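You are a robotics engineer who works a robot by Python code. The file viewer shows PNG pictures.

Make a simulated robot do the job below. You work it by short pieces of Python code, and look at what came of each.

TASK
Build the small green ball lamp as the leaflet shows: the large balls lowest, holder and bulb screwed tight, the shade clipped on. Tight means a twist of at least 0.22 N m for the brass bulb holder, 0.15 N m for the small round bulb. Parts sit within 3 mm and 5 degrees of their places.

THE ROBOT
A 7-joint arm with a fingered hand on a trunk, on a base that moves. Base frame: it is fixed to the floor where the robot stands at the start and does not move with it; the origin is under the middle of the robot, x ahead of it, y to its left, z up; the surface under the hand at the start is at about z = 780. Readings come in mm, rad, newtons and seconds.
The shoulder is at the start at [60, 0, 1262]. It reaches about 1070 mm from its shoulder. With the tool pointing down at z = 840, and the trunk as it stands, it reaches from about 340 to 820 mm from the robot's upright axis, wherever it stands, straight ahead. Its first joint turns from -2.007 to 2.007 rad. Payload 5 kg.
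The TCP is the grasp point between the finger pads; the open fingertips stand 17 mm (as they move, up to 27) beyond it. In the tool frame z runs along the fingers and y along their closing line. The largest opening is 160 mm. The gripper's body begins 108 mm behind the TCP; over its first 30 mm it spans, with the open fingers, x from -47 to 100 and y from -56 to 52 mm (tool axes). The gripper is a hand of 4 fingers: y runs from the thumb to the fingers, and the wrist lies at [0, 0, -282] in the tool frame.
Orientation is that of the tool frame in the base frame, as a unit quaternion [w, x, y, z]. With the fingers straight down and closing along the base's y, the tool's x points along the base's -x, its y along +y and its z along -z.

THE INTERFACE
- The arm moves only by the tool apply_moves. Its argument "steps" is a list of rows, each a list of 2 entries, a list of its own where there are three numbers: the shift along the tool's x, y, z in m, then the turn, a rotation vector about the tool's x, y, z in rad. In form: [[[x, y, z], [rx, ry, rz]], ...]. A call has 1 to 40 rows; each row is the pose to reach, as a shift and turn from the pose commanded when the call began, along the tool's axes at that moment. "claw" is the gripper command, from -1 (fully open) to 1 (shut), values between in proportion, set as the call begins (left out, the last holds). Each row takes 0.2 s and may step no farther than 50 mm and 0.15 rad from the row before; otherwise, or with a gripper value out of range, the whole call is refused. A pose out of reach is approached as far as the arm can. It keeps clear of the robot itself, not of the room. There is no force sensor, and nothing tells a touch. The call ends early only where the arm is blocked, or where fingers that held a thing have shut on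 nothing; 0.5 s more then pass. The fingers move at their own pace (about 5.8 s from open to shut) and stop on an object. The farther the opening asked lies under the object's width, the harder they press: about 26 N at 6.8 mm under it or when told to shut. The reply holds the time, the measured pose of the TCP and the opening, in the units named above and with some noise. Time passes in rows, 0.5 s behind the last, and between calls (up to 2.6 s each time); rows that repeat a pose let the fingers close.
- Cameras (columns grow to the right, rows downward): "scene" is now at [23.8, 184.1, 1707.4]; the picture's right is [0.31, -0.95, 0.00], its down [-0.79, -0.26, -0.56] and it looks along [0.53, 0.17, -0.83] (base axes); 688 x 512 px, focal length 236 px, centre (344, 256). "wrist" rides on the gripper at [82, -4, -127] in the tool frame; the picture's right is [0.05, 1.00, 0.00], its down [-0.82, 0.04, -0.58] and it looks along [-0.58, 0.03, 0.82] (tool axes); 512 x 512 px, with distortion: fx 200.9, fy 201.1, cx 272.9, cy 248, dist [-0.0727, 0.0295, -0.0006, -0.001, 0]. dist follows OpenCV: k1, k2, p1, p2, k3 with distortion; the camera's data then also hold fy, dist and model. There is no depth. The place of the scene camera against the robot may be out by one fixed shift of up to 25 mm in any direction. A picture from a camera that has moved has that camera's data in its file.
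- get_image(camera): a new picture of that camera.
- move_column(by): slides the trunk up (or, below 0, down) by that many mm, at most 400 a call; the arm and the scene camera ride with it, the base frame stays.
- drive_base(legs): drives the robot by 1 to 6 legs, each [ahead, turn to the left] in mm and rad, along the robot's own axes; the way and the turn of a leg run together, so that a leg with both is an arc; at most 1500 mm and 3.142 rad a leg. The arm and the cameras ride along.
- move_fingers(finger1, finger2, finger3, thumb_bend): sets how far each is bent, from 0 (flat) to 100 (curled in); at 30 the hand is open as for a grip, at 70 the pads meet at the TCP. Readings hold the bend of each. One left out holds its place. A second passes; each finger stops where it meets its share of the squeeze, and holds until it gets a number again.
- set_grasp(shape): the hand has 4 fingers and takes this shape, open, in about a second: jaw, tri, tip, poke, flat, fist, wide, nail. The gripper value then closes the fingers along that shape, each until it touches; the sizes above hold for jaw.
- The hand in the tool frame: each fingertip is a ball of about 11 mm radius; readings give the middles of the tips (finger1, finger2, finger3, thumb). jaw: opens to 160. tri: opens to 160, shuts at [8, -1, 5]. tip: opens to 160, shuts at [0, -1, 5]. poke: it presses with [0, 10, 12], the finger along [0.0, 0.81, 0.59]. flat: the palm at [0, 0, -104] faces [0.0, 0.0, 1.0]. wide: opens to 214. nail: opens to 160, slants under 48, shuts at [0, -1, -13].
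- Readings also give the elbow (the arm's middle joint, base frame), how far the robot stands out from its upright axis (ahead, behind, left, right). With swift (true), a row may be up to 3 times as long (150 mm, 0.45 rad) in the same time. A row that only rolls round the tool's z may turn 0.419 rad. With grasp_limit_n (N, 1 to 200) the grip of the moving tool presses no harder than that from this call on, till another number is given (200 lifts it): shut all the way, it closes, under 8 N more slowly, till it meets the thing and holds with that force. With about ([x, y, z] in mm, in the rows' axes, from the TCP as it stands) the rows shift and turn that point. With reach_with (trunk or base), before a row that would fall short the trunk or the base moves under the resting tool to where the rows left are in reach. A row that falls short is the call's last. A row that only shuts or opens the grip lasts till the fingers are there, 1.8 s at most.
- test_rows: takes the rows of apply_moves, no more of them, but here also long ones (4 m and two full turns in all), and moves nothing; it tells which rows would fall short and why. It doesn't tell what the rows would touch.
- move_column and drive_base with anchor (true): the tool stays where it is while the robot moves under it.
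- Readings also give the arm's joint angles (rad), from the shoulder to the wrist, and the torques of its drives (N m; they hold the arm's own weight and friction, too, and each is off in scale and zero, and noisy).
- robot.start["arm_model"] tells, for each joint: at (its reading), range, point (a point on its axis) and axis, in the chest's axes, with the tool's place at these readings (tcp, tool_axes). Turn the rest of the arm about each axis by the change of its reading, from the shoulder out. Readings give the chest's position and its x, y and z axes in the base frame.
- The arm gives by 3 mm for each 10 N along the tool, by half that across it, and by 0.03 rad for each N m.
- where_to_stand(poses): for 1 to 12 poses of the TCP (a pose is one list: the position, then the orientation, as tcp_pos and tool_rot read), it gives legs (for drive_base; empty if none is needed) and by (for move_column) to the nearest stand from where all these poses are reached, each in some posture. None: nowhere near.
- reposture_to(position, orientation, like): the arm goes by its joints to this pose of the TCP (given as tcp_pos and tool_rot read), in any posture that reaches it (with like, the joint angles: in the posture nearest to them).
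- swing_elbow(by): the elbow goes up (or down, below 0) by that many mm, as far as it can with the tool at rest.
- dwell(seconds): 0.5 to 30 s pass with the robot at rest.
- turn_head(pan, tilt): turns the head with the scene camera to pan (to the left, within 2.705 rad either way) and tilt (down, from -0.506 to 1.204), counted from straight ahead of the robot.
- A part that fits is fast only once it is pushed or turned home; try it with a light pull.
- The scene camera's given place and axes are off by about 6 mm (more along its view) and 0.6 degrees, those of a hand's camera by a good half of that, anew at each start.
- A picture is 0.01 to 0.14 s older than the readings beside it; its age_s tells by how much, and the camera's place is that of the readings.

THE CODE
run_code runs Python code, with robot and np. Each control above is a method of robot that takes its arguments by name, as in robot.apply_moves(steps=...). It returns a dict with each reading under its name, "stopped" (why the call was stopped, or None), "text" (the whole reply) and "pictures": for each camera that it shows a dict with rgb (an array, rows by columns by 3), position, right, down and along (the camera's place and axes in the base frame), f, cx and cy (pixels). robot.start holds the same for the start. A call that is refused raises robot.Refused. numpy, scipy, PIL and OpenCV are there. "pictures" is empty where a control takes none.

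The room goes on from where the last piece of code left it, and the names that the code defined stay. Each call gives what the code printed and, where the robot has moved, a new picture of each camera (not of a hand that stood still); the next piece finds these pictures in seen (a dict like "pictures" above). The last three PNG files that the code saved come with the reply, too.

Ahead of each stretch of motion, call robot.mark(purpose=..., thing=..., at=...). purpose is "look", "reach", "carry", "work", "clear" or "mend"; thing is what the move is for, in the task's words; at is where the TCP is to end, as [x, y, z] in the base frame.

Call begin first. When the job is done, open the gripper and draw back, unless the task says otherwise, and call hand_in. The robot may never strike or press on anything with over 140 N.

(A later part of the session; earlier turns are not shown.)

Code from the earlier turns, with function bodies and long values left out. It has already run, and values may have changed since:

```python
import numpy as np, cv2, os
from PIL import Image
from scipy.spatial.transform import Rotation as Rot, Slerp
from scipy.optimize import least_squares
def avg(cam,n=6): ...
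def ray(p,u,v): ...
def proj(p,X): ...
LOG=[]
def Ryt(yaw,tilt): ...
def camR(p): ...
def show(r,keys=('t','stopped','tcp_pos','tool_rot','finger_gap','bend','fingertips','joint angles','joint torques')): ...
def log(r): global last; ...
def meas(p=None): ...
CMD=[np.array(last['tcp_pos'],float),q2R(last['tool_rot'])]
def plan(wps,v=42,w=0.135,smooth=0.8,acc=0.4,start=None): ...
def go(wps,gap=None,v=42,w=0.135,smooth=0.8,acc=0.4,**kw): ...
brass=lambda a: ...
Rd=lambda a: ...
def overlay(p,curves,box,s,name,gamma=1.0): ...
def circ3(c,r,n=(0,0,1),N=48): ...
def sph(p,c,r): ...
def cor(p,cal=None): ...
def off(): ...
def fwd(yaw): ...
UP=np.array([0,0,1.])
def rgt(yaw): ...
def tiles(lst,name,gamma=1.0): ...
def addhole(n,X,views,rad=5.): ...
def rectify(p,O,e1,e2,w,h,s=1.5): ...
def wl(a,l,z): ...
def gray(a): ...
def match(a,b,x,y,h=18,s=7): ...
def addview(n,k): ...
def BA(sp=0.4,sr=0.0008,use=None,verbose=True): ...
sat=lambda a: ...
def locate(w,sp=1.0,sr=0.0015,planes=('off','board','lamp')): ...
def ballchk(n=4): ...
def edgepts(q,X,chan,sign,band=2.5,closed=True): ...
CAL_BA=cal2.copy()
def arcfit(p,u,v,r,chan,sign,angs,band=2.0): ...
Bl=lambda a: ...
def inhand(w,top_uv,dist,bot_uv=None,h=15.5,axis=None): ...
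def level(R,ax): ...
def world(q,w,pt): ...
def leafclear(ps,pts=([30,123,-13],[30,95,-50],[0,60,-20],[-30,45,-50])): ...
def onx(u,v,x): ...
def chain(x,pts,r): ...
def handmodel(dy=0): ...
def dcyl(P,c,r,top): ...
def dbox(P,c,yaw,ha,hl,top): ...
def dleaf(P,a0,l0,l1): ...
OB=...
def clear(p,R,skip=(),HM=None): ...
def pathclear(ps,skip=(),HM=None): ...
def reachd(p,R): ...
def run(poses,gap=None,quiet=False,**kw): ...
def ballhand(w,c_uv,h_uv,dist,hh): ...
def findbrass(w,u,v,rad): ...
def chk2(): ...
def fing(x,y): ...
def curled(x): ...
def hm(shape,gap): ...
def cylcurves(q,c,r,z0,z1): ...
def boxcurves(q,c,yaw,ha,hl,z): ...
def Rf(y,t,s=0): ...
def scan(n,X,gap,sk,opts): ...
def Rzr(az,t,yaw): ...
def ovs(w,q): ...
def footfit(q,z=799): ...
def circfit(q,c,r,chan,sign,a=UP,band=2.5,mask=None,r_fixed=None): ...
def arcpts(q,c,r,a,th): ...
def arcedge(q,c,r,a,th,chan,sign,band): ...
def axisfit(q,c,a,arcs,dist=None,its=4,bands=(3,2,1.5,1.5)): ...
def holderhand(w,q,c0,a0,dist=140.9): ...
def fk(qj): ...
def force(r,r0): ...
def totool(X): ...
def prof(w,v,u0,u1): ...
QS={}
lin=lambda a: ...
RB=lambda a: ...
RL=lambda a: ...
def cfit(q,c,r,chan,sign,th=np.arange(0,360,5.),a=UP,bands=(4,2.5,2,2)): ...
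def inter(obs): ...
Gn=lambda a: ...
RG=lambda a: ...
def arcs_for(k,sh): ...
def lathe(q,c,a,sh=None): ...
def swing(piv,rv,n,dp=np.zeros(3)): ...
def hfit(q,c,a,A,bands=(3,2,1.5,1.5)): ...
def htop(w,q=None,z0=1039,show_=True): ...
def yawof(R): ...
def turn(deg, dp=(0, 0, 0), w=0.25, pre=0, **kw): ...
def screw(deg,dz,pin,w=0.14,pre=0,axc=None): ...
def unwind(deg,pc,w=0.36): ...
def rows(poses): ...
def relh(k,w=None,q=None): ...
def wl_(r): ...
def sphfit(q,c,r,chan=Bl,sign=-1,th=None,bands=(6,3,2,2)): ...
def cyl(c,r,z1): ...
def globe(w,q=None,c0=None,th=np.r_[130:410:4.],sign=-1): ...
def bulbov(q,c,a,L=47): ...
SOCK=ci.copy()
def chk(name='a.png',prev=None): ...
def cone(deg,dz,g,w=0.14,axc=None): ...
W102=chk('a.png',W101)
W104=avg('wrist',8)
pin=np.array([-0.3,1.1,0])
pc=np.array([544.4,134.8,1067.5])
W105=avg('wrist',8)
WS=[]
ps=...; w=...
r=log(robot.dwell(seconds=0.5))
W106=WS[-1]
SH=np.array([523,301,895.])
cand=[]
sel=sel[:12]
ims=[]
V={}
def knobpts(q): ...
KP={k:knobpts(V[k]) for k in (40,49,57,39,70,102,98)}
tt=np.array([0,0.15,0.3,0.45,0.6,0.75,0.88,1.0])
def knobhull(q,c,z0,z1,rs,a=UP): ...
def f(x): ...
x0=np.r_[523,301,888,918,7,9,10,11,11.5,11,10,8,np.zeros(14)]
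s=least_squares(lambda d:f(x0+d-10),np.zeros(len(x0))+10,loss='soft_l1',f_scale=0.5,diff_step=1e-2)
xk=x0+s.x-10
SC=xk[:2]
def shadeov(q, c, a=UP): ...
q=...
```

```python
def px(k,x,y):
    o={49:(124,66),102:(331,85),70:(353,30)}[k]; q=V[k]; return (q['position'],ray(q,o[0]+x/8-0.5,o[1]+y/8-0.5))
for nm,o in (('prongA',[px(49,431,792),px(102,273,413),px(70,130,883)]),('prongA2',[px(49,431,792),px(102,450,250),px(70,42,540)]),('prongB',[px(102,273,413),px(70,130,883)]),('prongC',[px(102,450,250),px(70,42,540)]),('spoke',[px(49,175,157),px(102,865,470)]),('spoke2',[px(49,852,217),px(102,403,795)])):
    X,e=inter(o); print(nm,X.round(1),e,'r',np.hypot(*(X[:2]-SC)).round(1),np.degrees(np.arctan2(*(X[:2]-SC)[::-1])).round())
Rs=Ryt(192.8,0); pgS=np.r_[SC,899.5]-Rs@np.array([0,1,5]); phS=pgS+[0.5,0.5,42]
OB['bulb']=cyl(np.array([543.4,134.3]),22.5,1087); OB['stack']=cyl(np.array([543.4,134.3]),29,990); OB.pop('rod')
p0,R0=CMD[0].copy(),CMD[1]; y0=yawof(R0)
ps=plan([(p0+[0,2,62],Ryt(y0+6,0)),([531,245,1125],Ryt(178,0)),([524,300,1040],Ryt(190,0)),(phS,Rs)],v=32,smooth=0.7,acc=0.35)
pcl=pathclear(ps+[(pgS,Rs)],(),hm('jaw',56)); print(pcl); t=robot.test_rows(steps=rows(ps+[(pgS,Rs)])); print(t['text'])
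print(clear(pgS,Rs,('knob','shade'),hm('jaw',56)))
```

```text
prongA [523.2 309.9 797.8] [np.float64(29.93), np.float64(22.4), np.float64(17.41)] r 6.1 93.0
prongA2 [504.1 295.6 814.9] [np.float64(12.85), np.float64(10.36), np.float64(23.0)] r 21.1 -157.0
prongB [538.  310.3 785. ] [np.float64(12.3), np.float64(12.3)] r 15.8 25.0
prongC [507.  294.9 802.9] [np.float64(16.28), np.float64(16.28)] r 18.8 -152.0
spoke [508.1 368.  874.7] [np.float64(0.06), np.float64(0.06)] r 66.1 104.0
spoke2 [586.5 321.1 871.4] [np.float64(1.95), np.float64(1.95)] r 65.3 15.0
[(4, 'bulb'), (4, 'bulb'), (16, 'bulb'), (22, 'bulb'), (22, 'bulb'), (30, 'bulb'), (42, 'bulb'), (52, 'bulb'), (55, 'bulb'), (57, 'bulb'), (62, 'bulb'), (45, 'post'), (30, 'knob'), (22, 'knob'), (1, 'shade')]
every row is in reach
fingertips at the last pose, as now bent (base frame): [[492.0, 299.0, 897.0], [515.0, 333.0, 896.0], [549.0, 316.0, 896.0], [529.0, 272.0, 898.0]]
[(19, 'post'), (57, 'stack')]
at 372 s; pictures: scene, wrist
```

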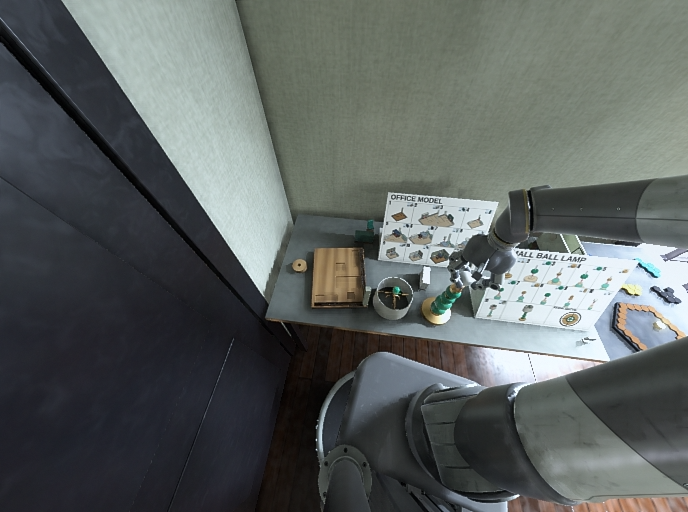

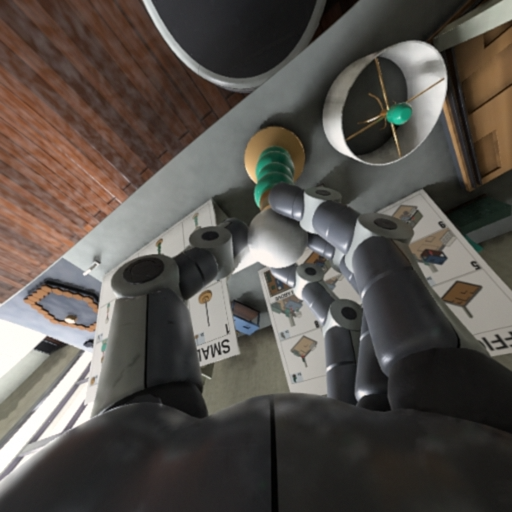

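```python
for nm,o in (('p1',[px(49,677,805),px(102,273,413),px(70,130,883)]),('p1b',[px(49,677,805),px(102,273,413)]),('p2',[px(49,431,792),px(102,450,250)])):
    X,e=inter(o); print(nm,X.round(1),e,'r',np.hypot(*(X[:2]-SC)).round(1),np.degrees(np.arctan2(*(X[:2]-SC)[::-1])).round())
robot.mark(purpose='clear',thing='small round bulb',at=p0.round(1).tolist())
r=run([(p0,R0)],gap=58,grasp_limit_n=200); show(r,('fingertips','joint torques'))
W107=avg('wrist',8); QS[107]=q=locate(W107,2,0.003)
if r['finger_gap']>54:
    robot.mark(purpose='reach',thing='shade',at=pgS.round(1).tolist())
    r=run(ps); show(r); W108=avg('wrist',8); QS[108]=q=locate(W108,2,0.003)
    def shadeov(q,c,a=UP): return [proj(q,circ3(c,72,a,N=90)),proj(q,circ3(c+94*a,66,a,N=90)),knobhull(q,c,xk[2]-783,xk[3]-783,xk[4:12],a)[:,0]]
    overlay(q,shadeov(q,np.r_[SC,783]),(190,90,360,270),6,'a.png',0.8)
    tiles([(W107,274,200,80,5)],'b.png',1)
```

```text
p1 [536.2 311.1 782.1] [np.float64(3.01), np.float64(12.7), np.float64(12.17)] r 14.6 30.0
p1b [529.  277.9 827.3] [np.float64(0.21), np.float64(0.21)] r 26.4 -78.0
p2 [496.  298.3 827.1] [np.float64(0.13), np.float64(0.13)] r 28.1 -169.0
t 373.4 rows 1 cmd [ 543.694  134.305 1066.722] err [-1.576 -1.885 -2.535] [ 0.002 -0.001 -0.   ] read [542.5, 133.6, 1063.1] gap 59.4
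fingertips : [[29.5, 40.1, 6.0], [0.1, 40.9, 6.2], [-30.0, 40.3, 5.6], [-0.3, -42.3, 3.3]]
joint torques : [1.45, -17.11, 6.35, -5.46, 0.0, -0.09, 0.04]
locate n 13 d [ 1.114 -0.117 -0.146] [-1.533 -0.832  0.763] rms 0.17
t 376.7 rows 14 cmd [524.291 303.24  946.5  ] err [-1.189 -1.846 -3.211] [ 0.     0.006 -0.001] read [524.1, 302.0, 943.6] gap 58.6
t : 376.7
stopped : None
tcp_pos : [524.1, 302.0, 943.6]
tool_rot : [-0.002, -0.111, 0.994, 0.001]
finger_gap : 58.6
bend : [55.0, 55.0, 55.0, 55.0]
fingertips : [[29.5, 40.1, 6.0], [0.4, 39.9, 5.3], [-30.0, 40.3, 5.6], [-0.3, -42.3, 3.3]]
joint angles : [0.442, 0.641, 0.827, 2.274, -1.07, 0.695, -0.867]
joint torques : [1.73, -26.72, 8.72, -2.85, -0.01, -0.23, 0.09]
locate n 29 d [ 1.307 -0.284  0.528] [-0.716 -0.857 -0.149] rms 0.15
at 377 s; pictures: scene, wrist, a.png, b.png
```

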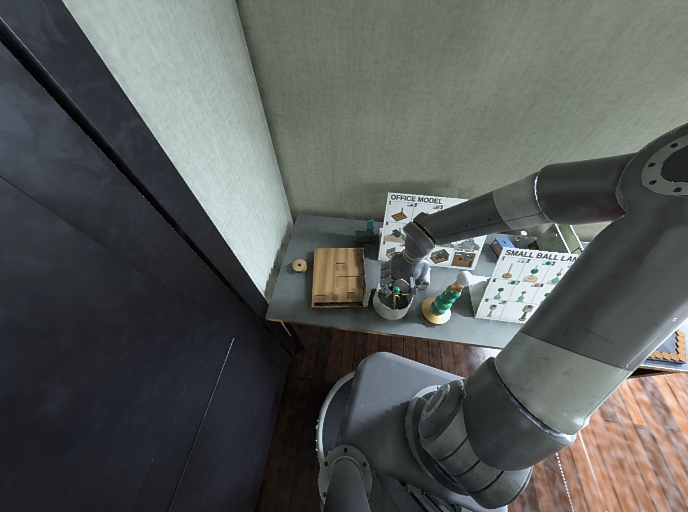

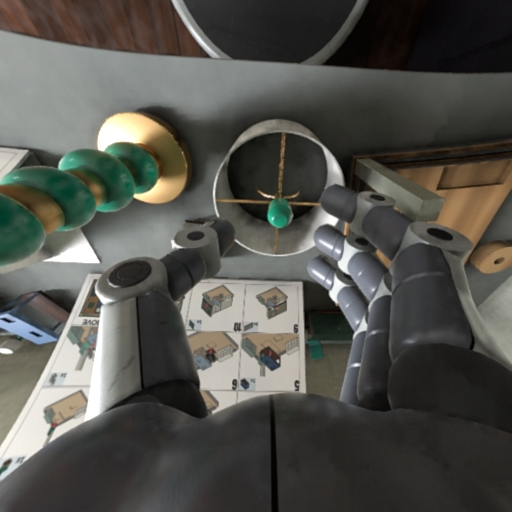

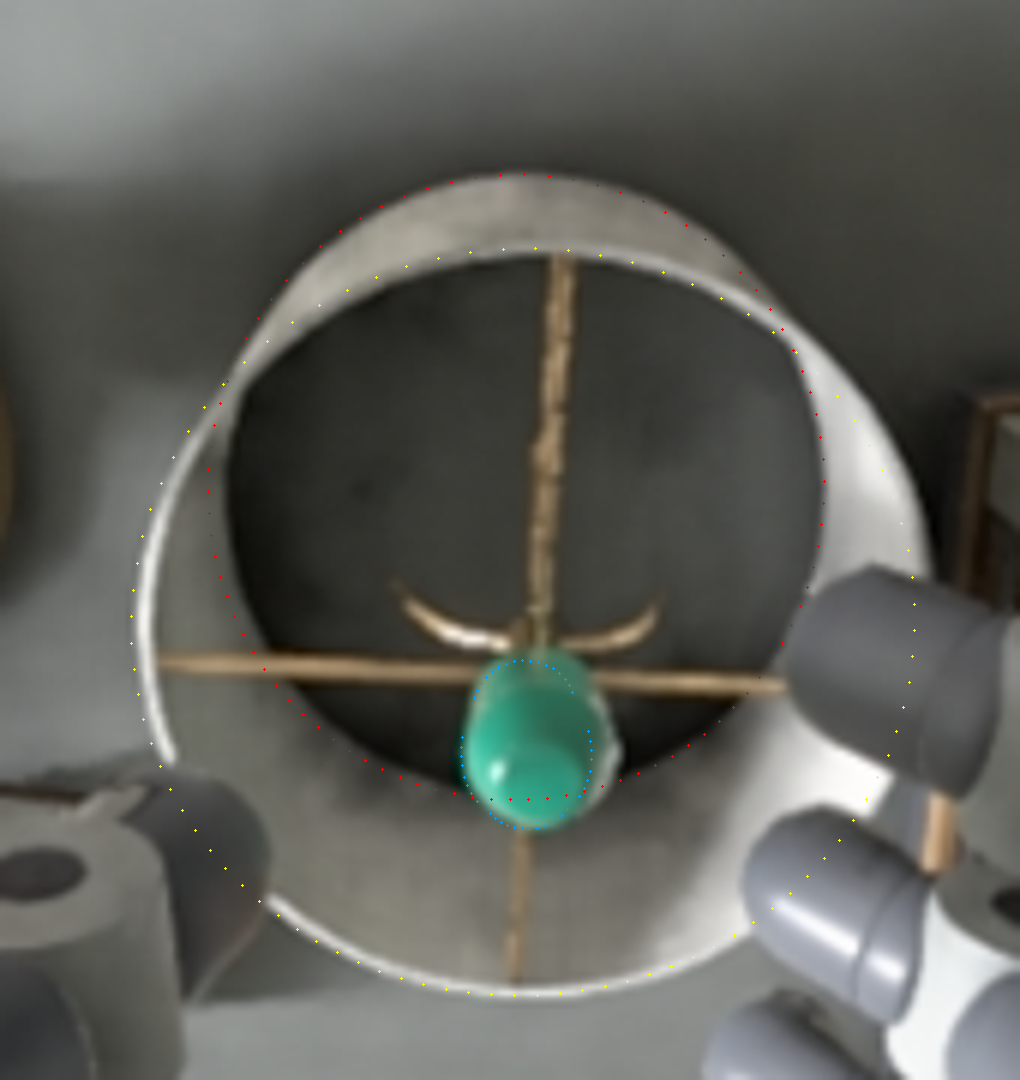

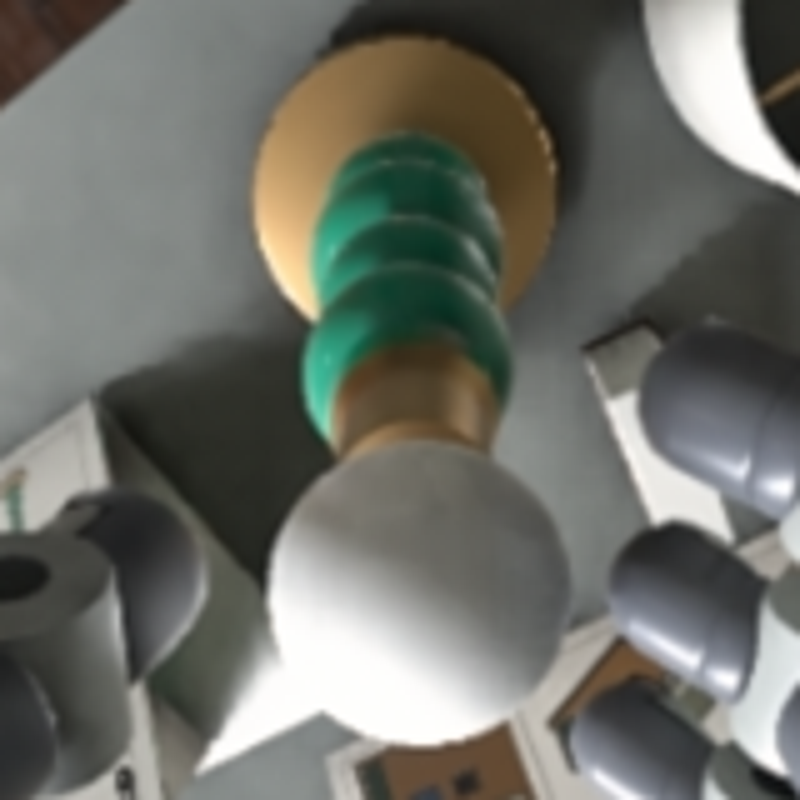

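```python
Gy=lambda a:a.mean(2)
SD=dict(h=94.,rt=66.8,rti=65.0,rb=72.,rbi=70.)
def sidearcs(q,c,a):
    sgn=1 if proj(q,arcpts(q,c,60,a,np.array([90.])))[0,0]<proj(q,c)[0,0] else -1   # + = picture's left
    return sgn
def sarcs(sd,sg=1):
    return [(0,sd['rti'],np.arange(-40,41,4.)[np.abs(np.arange(-40,41,4.))>6],Gy,1),(0,sd['rt'],sg*np.r_[62:108:4.],Gy,-1),(0,sd['rt'],np.r_[150:212:4.],Gy,-1),(0,sd['rt'],-sg*np.r_[48:76:4.],Gy,-1),
            (sd['h'],sd['rb'],np.arange(-36,37,4.),Gy,-1),(sd['h'],sd['rbi'],np.r_[76:112:4.,-108:-68:4.,135:160:4.,-156:-132:4.],Gy,1)]
q=QS[108]; c=np.array([523.1,305.9,877.]); sg=sidearcs(q,c,UP); print(sg)
for band in (2.5,1.5,1.5):
    E=[arcedge(q,c-dz*UP,r,UP,th,ch,s_,band) for dz,r,th,ch,s_ in sarcs(SD,sg)]
    def mk(x): return c+[x[0],x[1],x[2]],dict(h=SD['h']+x[2],rt=SD['rt']+x[3],rti=SD['rti']+x[3],rb=SD['rb']+x[4],rbi=SD['rbi']+x[4])
    def f(x):
        cc,sd=mk(x); return np.concatenate([((proj(q,arcpts(q,cc-dz*UP,r,UP,th))-p)*n).sum(1) for (dz,r,th,_,_),(p,n) in zip(sarcs(sd,sg),E)])
    s=least_squares(f,np.zeros(5),loss='soft_l1',f_scale=0.3,jac='3-point'); c,SD=mk(s.x)
print(c,SD,s.fun.std()); SC=c[:2].copy(); ZR=c[2]
print('tcp map',world(q,W108,np.zeros(3)),'cmd',CMD[0])
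cf,rf,sd=cfit(QS[107],np.r_[SOCK[:2],799],56,brass,-1,th=np.arange(-130,131,4.),bands=(3,3,2,2)); print('foot',cf)
print(globe(W107,QS[107],np.array([543.5,134.3,1063.]),th=np.r_[150:235:3.,305:400:3.]))
tgt=np.r_[SC,900.]-Rs@np.array([0.5,1.5,5.]); pgS=CMD[0]+tgt-world(q,W108,np.zeros(3)); print(pgS)
r=go([(pgS,Rs)],v=10,gap=36); show(r,('fingertips','joint torques'))
W109=avg('wrist',8); QS[109]=q=locate(W109,2,0.003); print('tcp-tgt',world(q,W109,np.zeros(3))-tgt)
overlay(q,shadeov(q,np.r_[SC,783]),(190,110,360,290),6,'a.png',0.8)
```

```text
1
[523.33  305.879 875.665] {'h': np.float64(92.6652266698299), 'rt': np.float64(67.31025102250578), 'rti': np.float64(65.51025102250578), 'rb': np.float64(72.28937926431037), 'rbi': np.float64(70.28937926431037)} 0.16449439810961605
tcp map [524.519 301.008 943.867] cmd [524.291 303.24  946.5  ]
foot [544.502 134.342 799.   ]
globe [ 540.8  136.5 1068. ] tool [ 2.8  3.2 -3.8] px [278.84 238.21] ang 0.1567 sd 0.66
[ 540.757  136.459 1068.002]
[523.921 306.759 907.633]
t 378.3 rows 6 cmd [523.921 306.759 907.633] err [-1.177 -3.009 -2.205] [ 0.     0.005 -0.001] read [522.7, 306.6, 906.2] gap 34.1
fingertips : [[30.0, 28.4, 5.8], [0.7, 27.9, 7.5], [-30.3, 28.1, 5.3], [-0.1, -29.2, 4.1]]
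joint torques : [1.82, -29.3, 8.66, -2.37, 0.1, -0.04, -0.04]
locate n 19 d [1.18  1.596 0.769] [-0.379 -1.194  1.409] rms 0.12
tcp-tgt [-0.108  0.881  1.281]
at 378 s; pictures: scene, wrist, a.png
```

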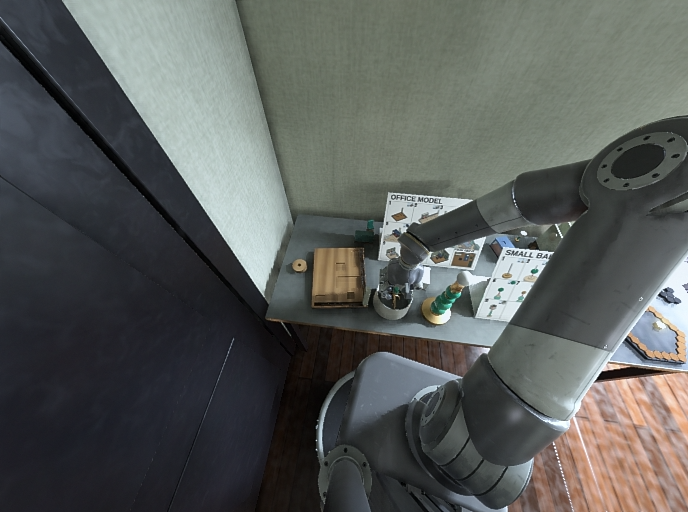

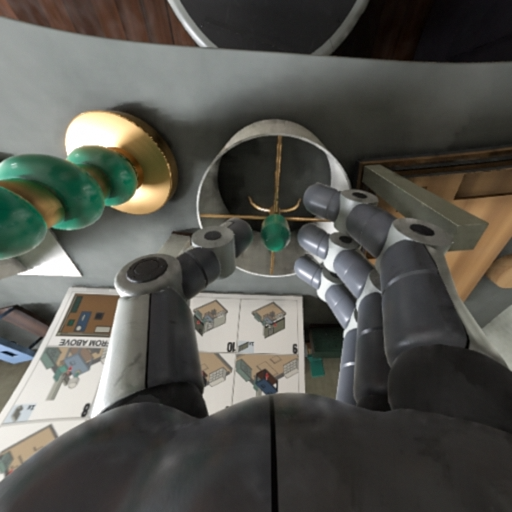

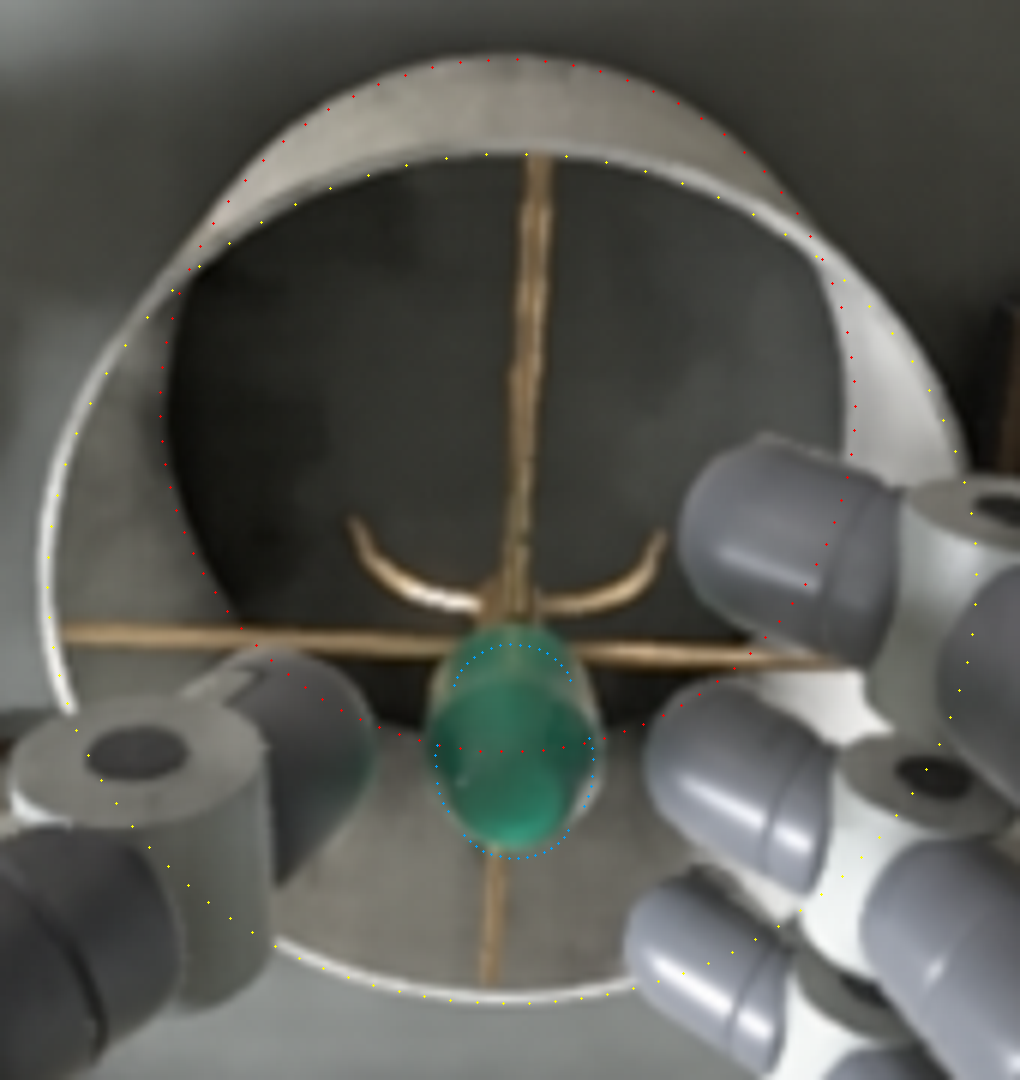

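```python
def sarcs(sd,sg=1):
    fr=np.arange(-40,41,4.)
    return [(0,sd['rti'],fr[np.abs(fr)>6],Gy,1),(0,sd['rt'],np.r_[58:96:4.],Gy,-1),(0,sd['rt'],np.r_[150:194:4.],Gy,-1),(0,sd['rt'],-np.r_[44:64:4.],Gy,-1),
            (sd['h'],sd['rb'],np.arange(-36,37,4.),Gy,-1),(sd['h'],sd['rbi'],np.r_[76:116:4.,-88:-68:4.],Gy,1)]
def shadefit(w,q,c0,a0=UP,A=None,bands=(5,3,2,1.5)):
    c,a,D,sd=axisfit(q,np.array(c0,float),a0,A or sarcs(SD),None,4,bands)
    q0=cor(w,CAL_BA); pm,Rm=meas(w); M=Rm.T@camR(q0)@camR(q).T; ct=Rm.T@(q0['position']-pm)+M@(c-q['position'])
    print('rim',c.round(2),'axis',a.round(4),'sd',round(sd,2),'tool',ct.round(2),(M@a).round(4)); return c,a,ct,M@a
shadefit(W109,QS[109],np.r_[SC,ZR])
r=log(robot.move_fingers(finger2=75,thumb_bend=70)); show(r)
W110=avg('wrist',8); QS[110]=q=locate(W110,2,0.003); shadefit(W110,q,np.r_[SC,ZR])
tiles([(W109,274,215,56,6),(W110,274,215,56,6)],'a.png',0.8)
```

```text
rim [522.91 305.63 876.04] axis [-0.001  0.002  1.   ] sd 0.12 tool [ 0.92  0.45 30.24] [ 0.005  0.003 -1.   ]
t : 379.4
stopped : None
tcp_pos : [524.5, 304.7, 907.4]
tool_rot : [-0.002, -0.111, 0.994, 0.001]
finger_gap : 36.4
bend : [61.0, 62.0, 61.0, 70.0]
fingertips : [[30.0, 28.4, 5.8], [-0.4, 25.8, 6.3], [-30.3, 28.1, 5.3], [-0.3, -14.0, 5.5]]
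joint angles : [0.346, 0.712, 0.721, 2.26, -1.161, 0.62, -0.747]
joint torques : [1.05, -26.37, 8.78, -1.74, 0.14, -0.41, -0.01]
locate n 18 d [2.069 0.259 1.036] [-1.391 -1.421  1.271] rms 0.11
rim [522.38 311.27 877.01] axis [-0.001  0.016  1.   ] sd 0.15 tool [ 0.96  6.86 30.67] [ 0.003  0.015 -1.   ]
at 379 s; pictures: scene, wrist, a.png
```

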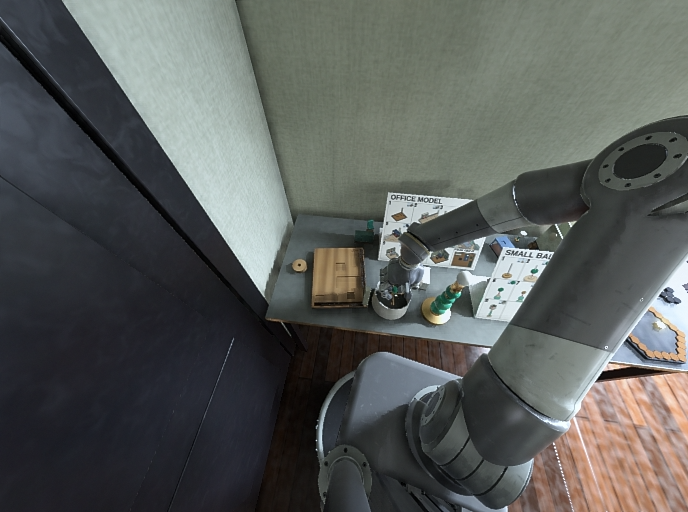

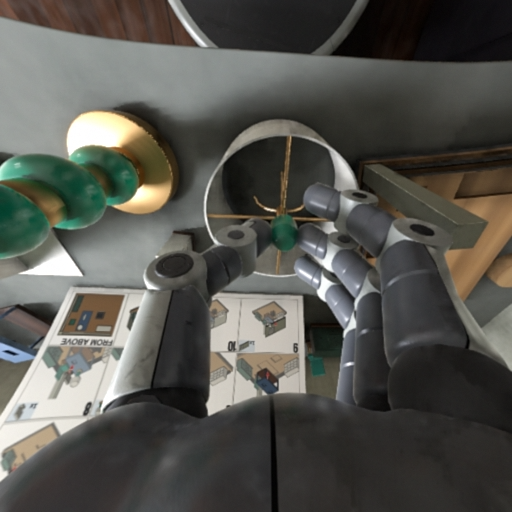

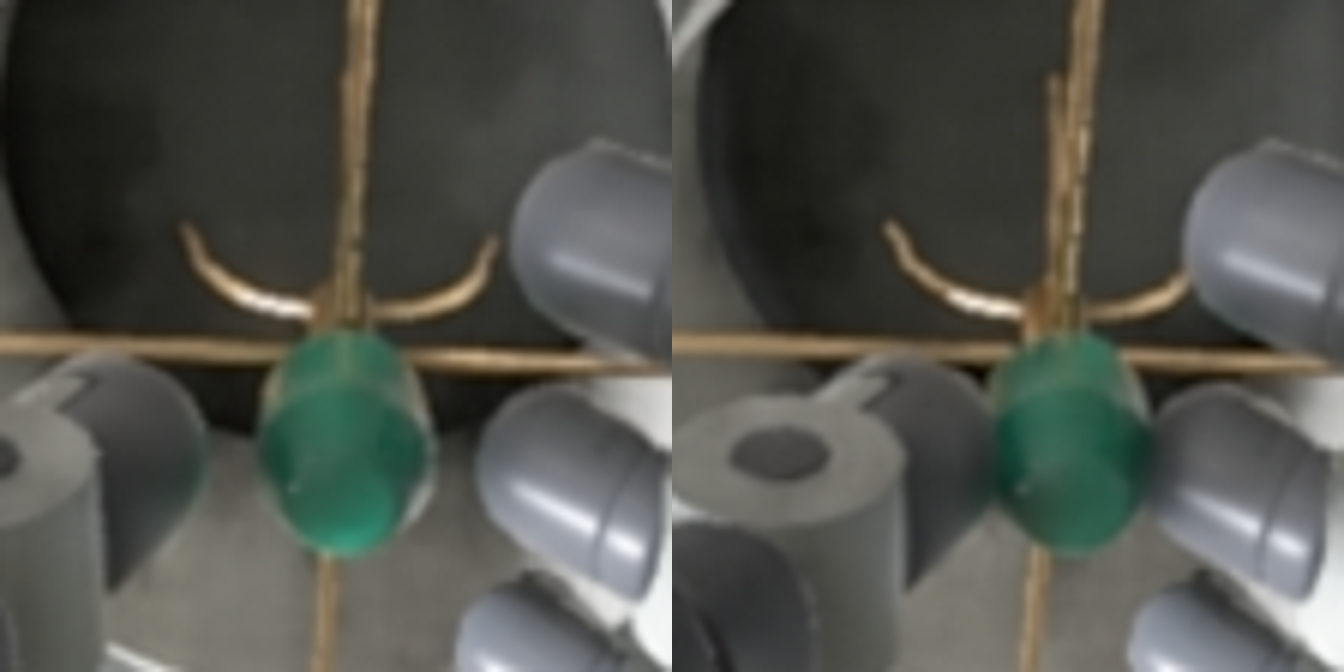

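```python
robot.mark(purpose='carry',thing='shade',at=[545,128,1137])
rT=last; p0=CMD[0].copy()
r=go([(p0+[1,-6,45],Rs)],v=12,acc=0.34); show(r,('fingertips','joint torques')); print(force(r,rT))
W111=avg('wrist',8); QS[111]=q=locate(W111,2,0.003)
c,a,ct,at=shadefit(W111,q,world(q,W111,np.array([1,6.9,30.7])))
def shadeov(q,c,a=UP): return [proj(q,circ3(c-SD['h']*a,SD['rbi'],a,N=90)),proj(q,circ3(c,SD['rt'],a,N=90))]
overlay(q,shadeov(q,c,a),(190,110,360,290),6,'a.png',0.8)
```

```text
t 381.1 rows 6 cmd [524.921 300.759 952.633] err [-1.178 -2.426 -1.078] [0.002 0.002 0.001] read [523.6, 299.9, 951.6] gap 32.8
fingertips : [[30.0, 28.4, 5.8], [-0.1, 30.6, 7.8], [-30.3, 28.1, 5.3], [0.3, -9.0, 3.6]]
joint torques : [1.7, -26.54, 8.56, -3.17, 0.08, 0.01, -0.04]
[-0.658  2.128 -5.494  0.019 -0.103 -0.009]
locate n 25 d [1.381 0.865 0.157] [-1.009 -0.637  1.128] rms 0.09
rim [523.12 304.28 918.49] axis [-0.006 -0.     1.   ] sd 0.47 tool [ 0.82  5.4  33.26] [ 0.007  0.003 -1.   ]
at 381 s; pictures: scene, wrist, a.png
```

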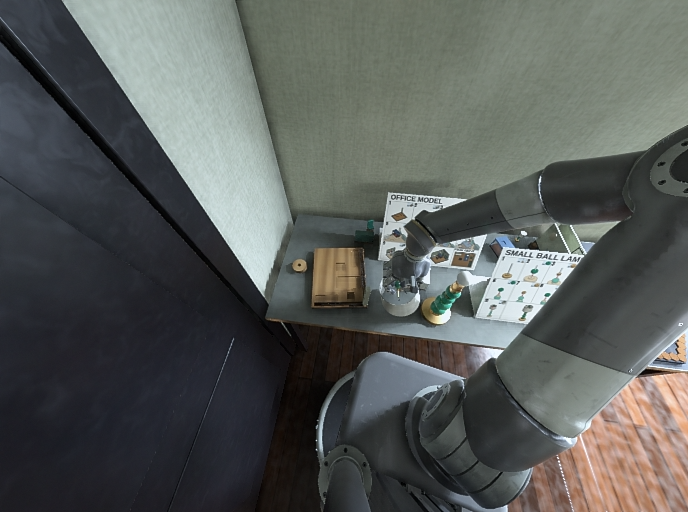

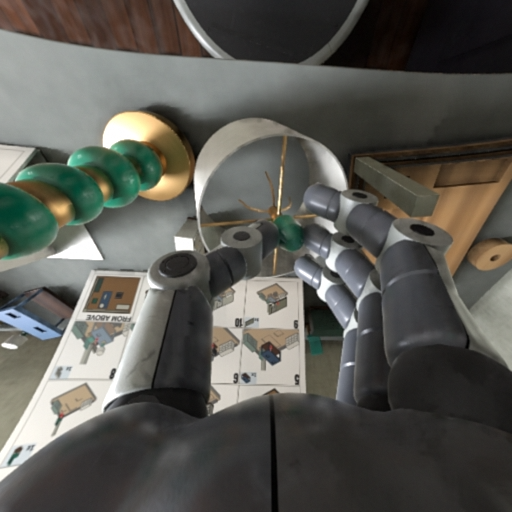

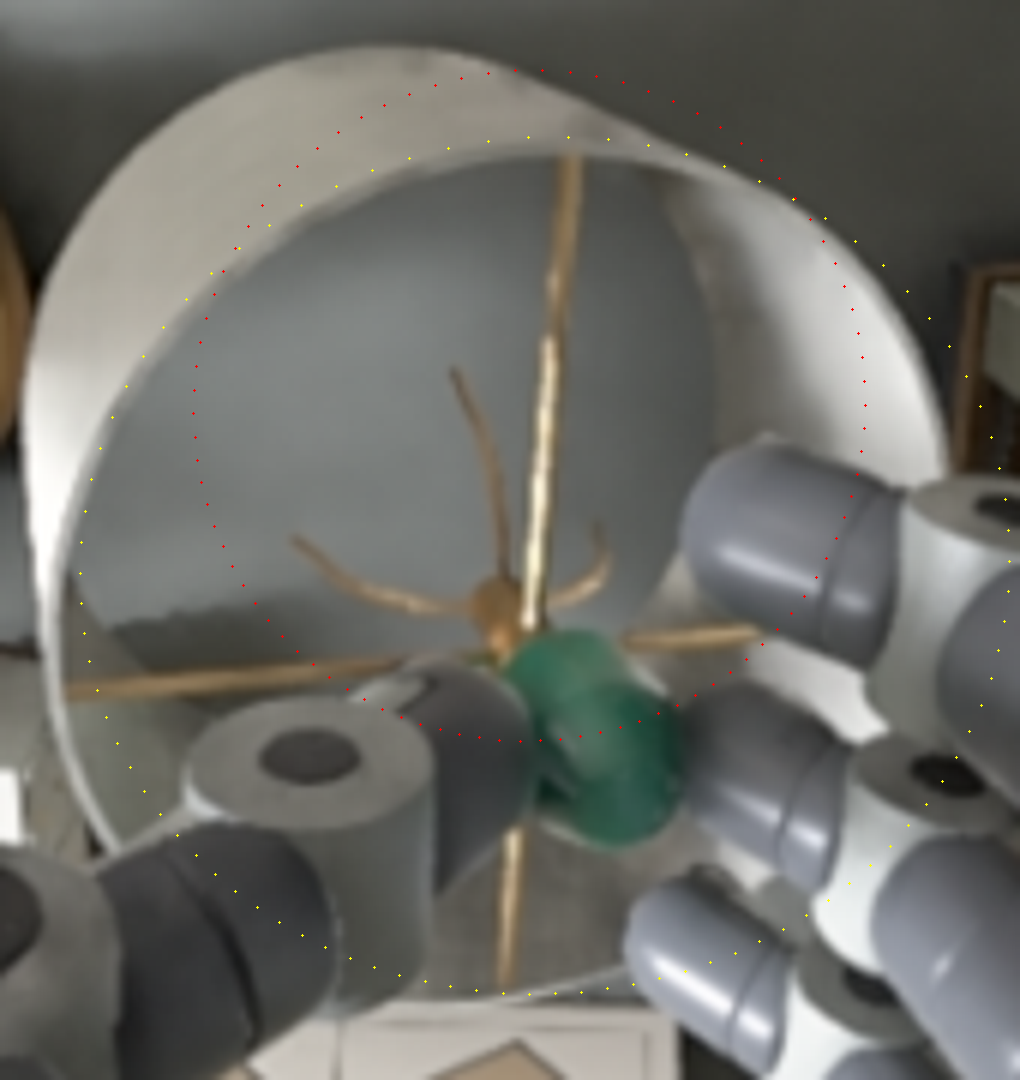

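```python
fr=np.arange(-10,41,4.)
A2=[(0,SD['rti'],np.r_[-12:-7:4.,8:60:4.],Gy,1),(0,SD['rti'],np.r_[64:84:4.,96:112:4.],Gy,1),(0,SD['rt'],np.r_[96:116:4.],Gy,-1),(0,SD['rt'],-np.r_[28:60:4.],Gy,-1),
    (SD['h'],SD['rb'],np.arange(-16,70,4.),Gy,-1)]
def tarcs(q,c,a,w,sd=SD):
    pass
q=QS[111]; pm,Rm=meas(W111)
# start from points: spoke ends, prong tips
def S_pts(c,R): return c+np.array([[65.5,0,-3],[0,-65.5,-3],[-65.5,0,-3],[27.5,0,-48.7],[0,-27.5,-48.7],[0,27.5,-48.7]])*[1,1,-1]@R.T
uv=np.array([[571,150],[66,690],[506,990],[454,372],[295,540],[599,525]])/6+[189.5,109.5]
s=least_squares(lambda x:((proj(q,S_pts(world(q,W111,x[:3]),Rm@Rot.from_rotvec(x[3:]).as_matrix()))-uv)*np.array([[1,.2]]+[[1,1]]*5)).ravel(),[1,3,31,0.2,0,0]); print(s.x,s.fun.round(1))
c=world(q,W111,s.x[:3]); a=-(Rm@Rot.from_rotvec(s.x[3:]).as_matrix())[:,2]
overlay(q,[proj(q,arcpts(q,c-dz*a,r,a,np.arange(0,360,10.))) for dz,r in ((0,SD['rti']),(SD['h'],SD['rb']))]+[proj(q,arcpts(q,c,SD['rt']+3,a,np.array([0,1,2,90.]))),proj(q,arcpts(q,c-SD['h']*a,SD['rb']+3,a,np.array([0,1,2,90.])))],(185,110,355,290),6,'a.png',0.8)
r=log(robot.dwell(seconds=1.0)); show(r,('fingertips',)); W112=avg('wrist',8)
d=np.abs(W112['rgb']-W111['rgb']).mean(2)[110:290,185:355]; print(d.max(),d.mean())
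tiles([(W111,274,200,90,4),(W112,274,200,90,4)],'b.png',0.8)
```

```text
[ 2.29   4.492 29.689  0.299 -0.017  0.006] [ 0.2 -0.3 -0.6 -0.   0.3 -0.8  0.5  0.2 -0.1  0.6 -0.3  0.1]
fingertips : [[30.0, 28.4, 5.8], [-0.1, 30.6, 7.8], [-30.3, 28.1, 5.3], [0.3, -9.0, 3.6]]
25.875 2.341710239651416
at 382 s; pictures: scene, wrist, a.png, b.png
```

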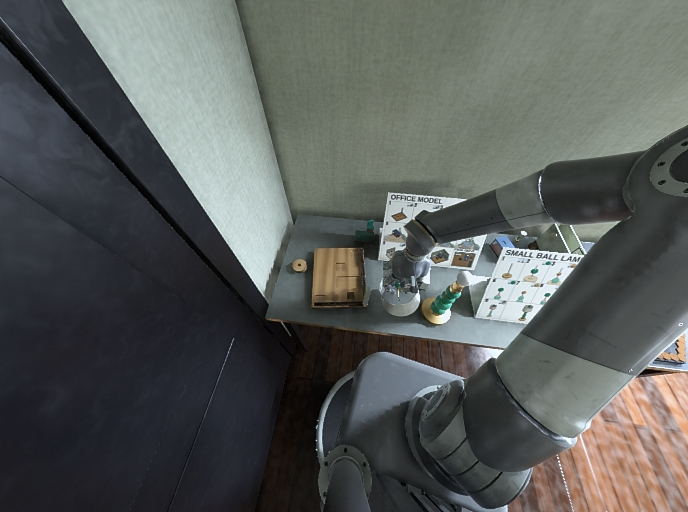

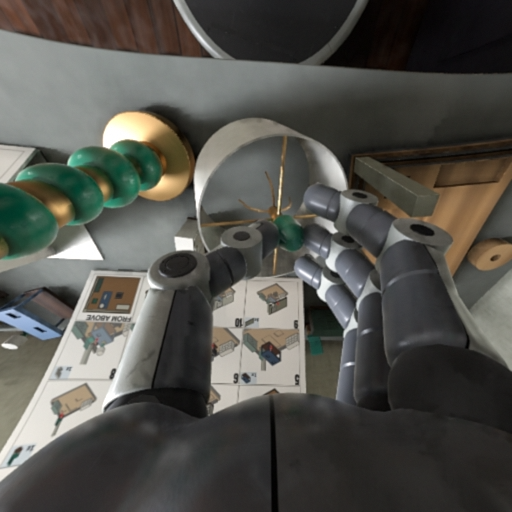

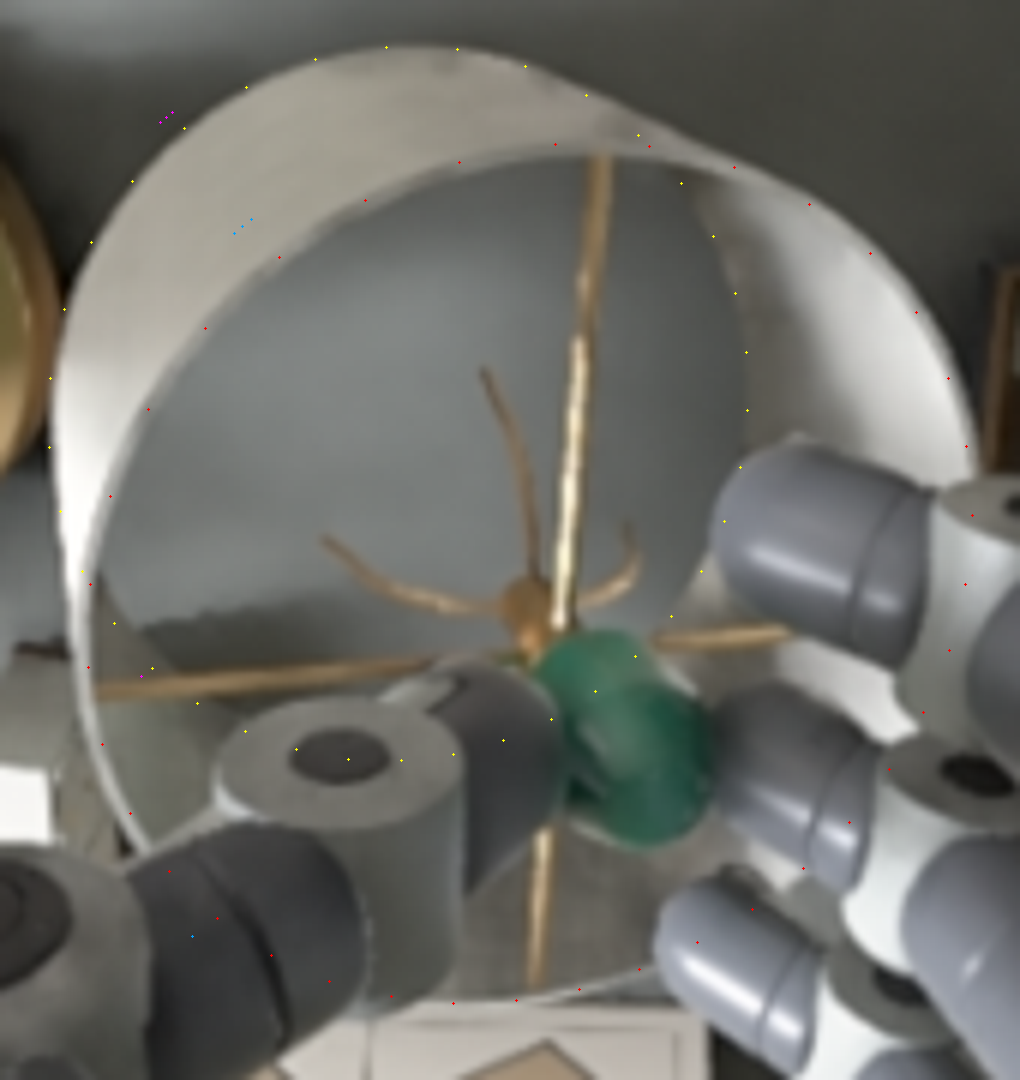

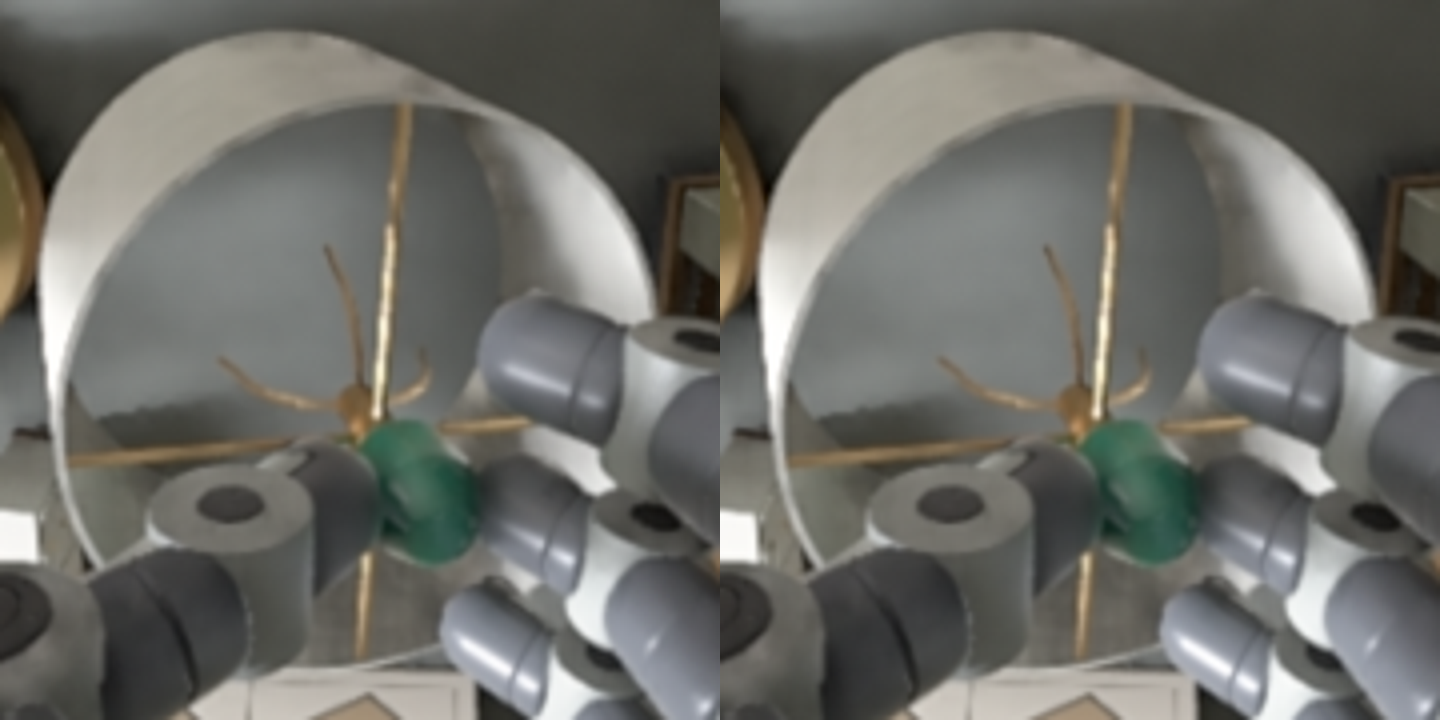

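```python
xs=s.x.copy(); ct=xs[:3]; Rts=Rot.from_rotvec(xs[3:]).as_matrix(); at=-Rts[:,2]
BC=np.array([543.8,134.3,1063.5]); RL_=level(Rs,at); dcm=np.array([0.2,0.3,1.5])
rim0=CMD[0]+CMD[1]@ct
wp=[(np.array(p)+dcm-RL_@ct,RL_) for p in ([528,292,1060],[533,266,1200],[540,178,1218],[543.8,136,1198],[543.8,134.3,1138])]
ps=plan(wp,v=28,w=0.08,smooth=0.7,acc=0.25)
def shclear(p,R):
    c=p+R@ct-dcm; a=R@at; P=np.vstack([circ3(c-h*a,67+h/92.7*5.3,a,N=60) for h in (0,30,60,92.7)])
    return min((round(float(OB[k](P).min())),k) for k in ('bulb','stack','post','leafL','leafO'))
print(len(ps),[shclear(*p) for p in ps],pathclear(ps,('shade','knob'),hm('jaw',34))[::3]); t=robot.test_rows(steps=rows(ps)); print(t['text'])
if 'every row is in reach' in t['text'] and min(shclear(*p)[0] for p in ps)>8:
    robot.mark(purpose='carry',thing='shade',at=(wp[-1][0]-[0,0,33]).round(1).tolist())
    r=run(ps); show(r); rH=r
    W113=avg('wrist',8); QS[113]=q=locate(W113,2,0.003)
    c=world(q,W113,ct); a=world(q,W113,ct+at)-c; print(c-BC,a)
    overlay(q,shadeov(q,c,a)+[sph(q,BC,22.5)],(185,110,355,290),6,'a.png',0.9)
```

```text
21 [(31, 'post'), (31, 'post'), (33, 'post'), (38, 'post'), (39, 'post'), (38, 'post'), (47, 'post'), (52, 'stack'), (52, 'bulb'), (48, 'bulb'), (42, 'bulb'), (35, 'bulb'), (27, 'bulb'), (30, 'bulb'), (34, 'bulb'), (35, 'bulb'), (42, 'bulb'), (47, 'bulb'), (48, 'bulb'), (47, 'bulb'), (48, 'bulb')] [(45, 'post'), (51, 'bulb'), (53, 'bulb'), (95, 'bulb'), (127, 'bulb'), (125, 'bulb'), (75, 'bulb')]
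every row is in reach
fingertips at the last pose, as now bent (base frame): [[512.0, 142.0, 1167.0], [541.0, 151.0, 1165.0], [571.0, 156.0, 1166.0], [550.0, 114.0, 1158.0]]
t 386.7 rows 21 cmd [ 549.572  122.494 1166.505] err [-1.319 -2.406 -3.772] [0.001 0.003 0.004] read [549.3, 119.8, 1164.4] gap 32.7
t : 386.7
stopped : None
tcp_pos : [549.3, 119.8, 1164.4]
tool_rot : [-0.026, -0.111, 0.982, 0.149]
finger_gap : 32.7
bend : [61.0, 60.0, 61.0, 70.0]
fingertips : [[29.7, 27.3, 7.4], [-0.1, 30.6, 7.8], [-30.1, 29.0, 5.8], [0.3, -9.0, 3.6]]
joint angles : [1.511, 0.67, 1.532, 2.011, -0.812, 1.428, -1.972]
joint torques : [1.61, -18.79, 12.39, -5.36, 0.71, 0.17, 0.1]
locate n 45 d [0.874 1.513 2.154] [-0.5   -1.796 -1.534] rms 0.31
[ 0.002 -0.759 74.486] [ 0.001 -0.     1.   ]
at 387 s; pictures: scene, wrist, a.png
```

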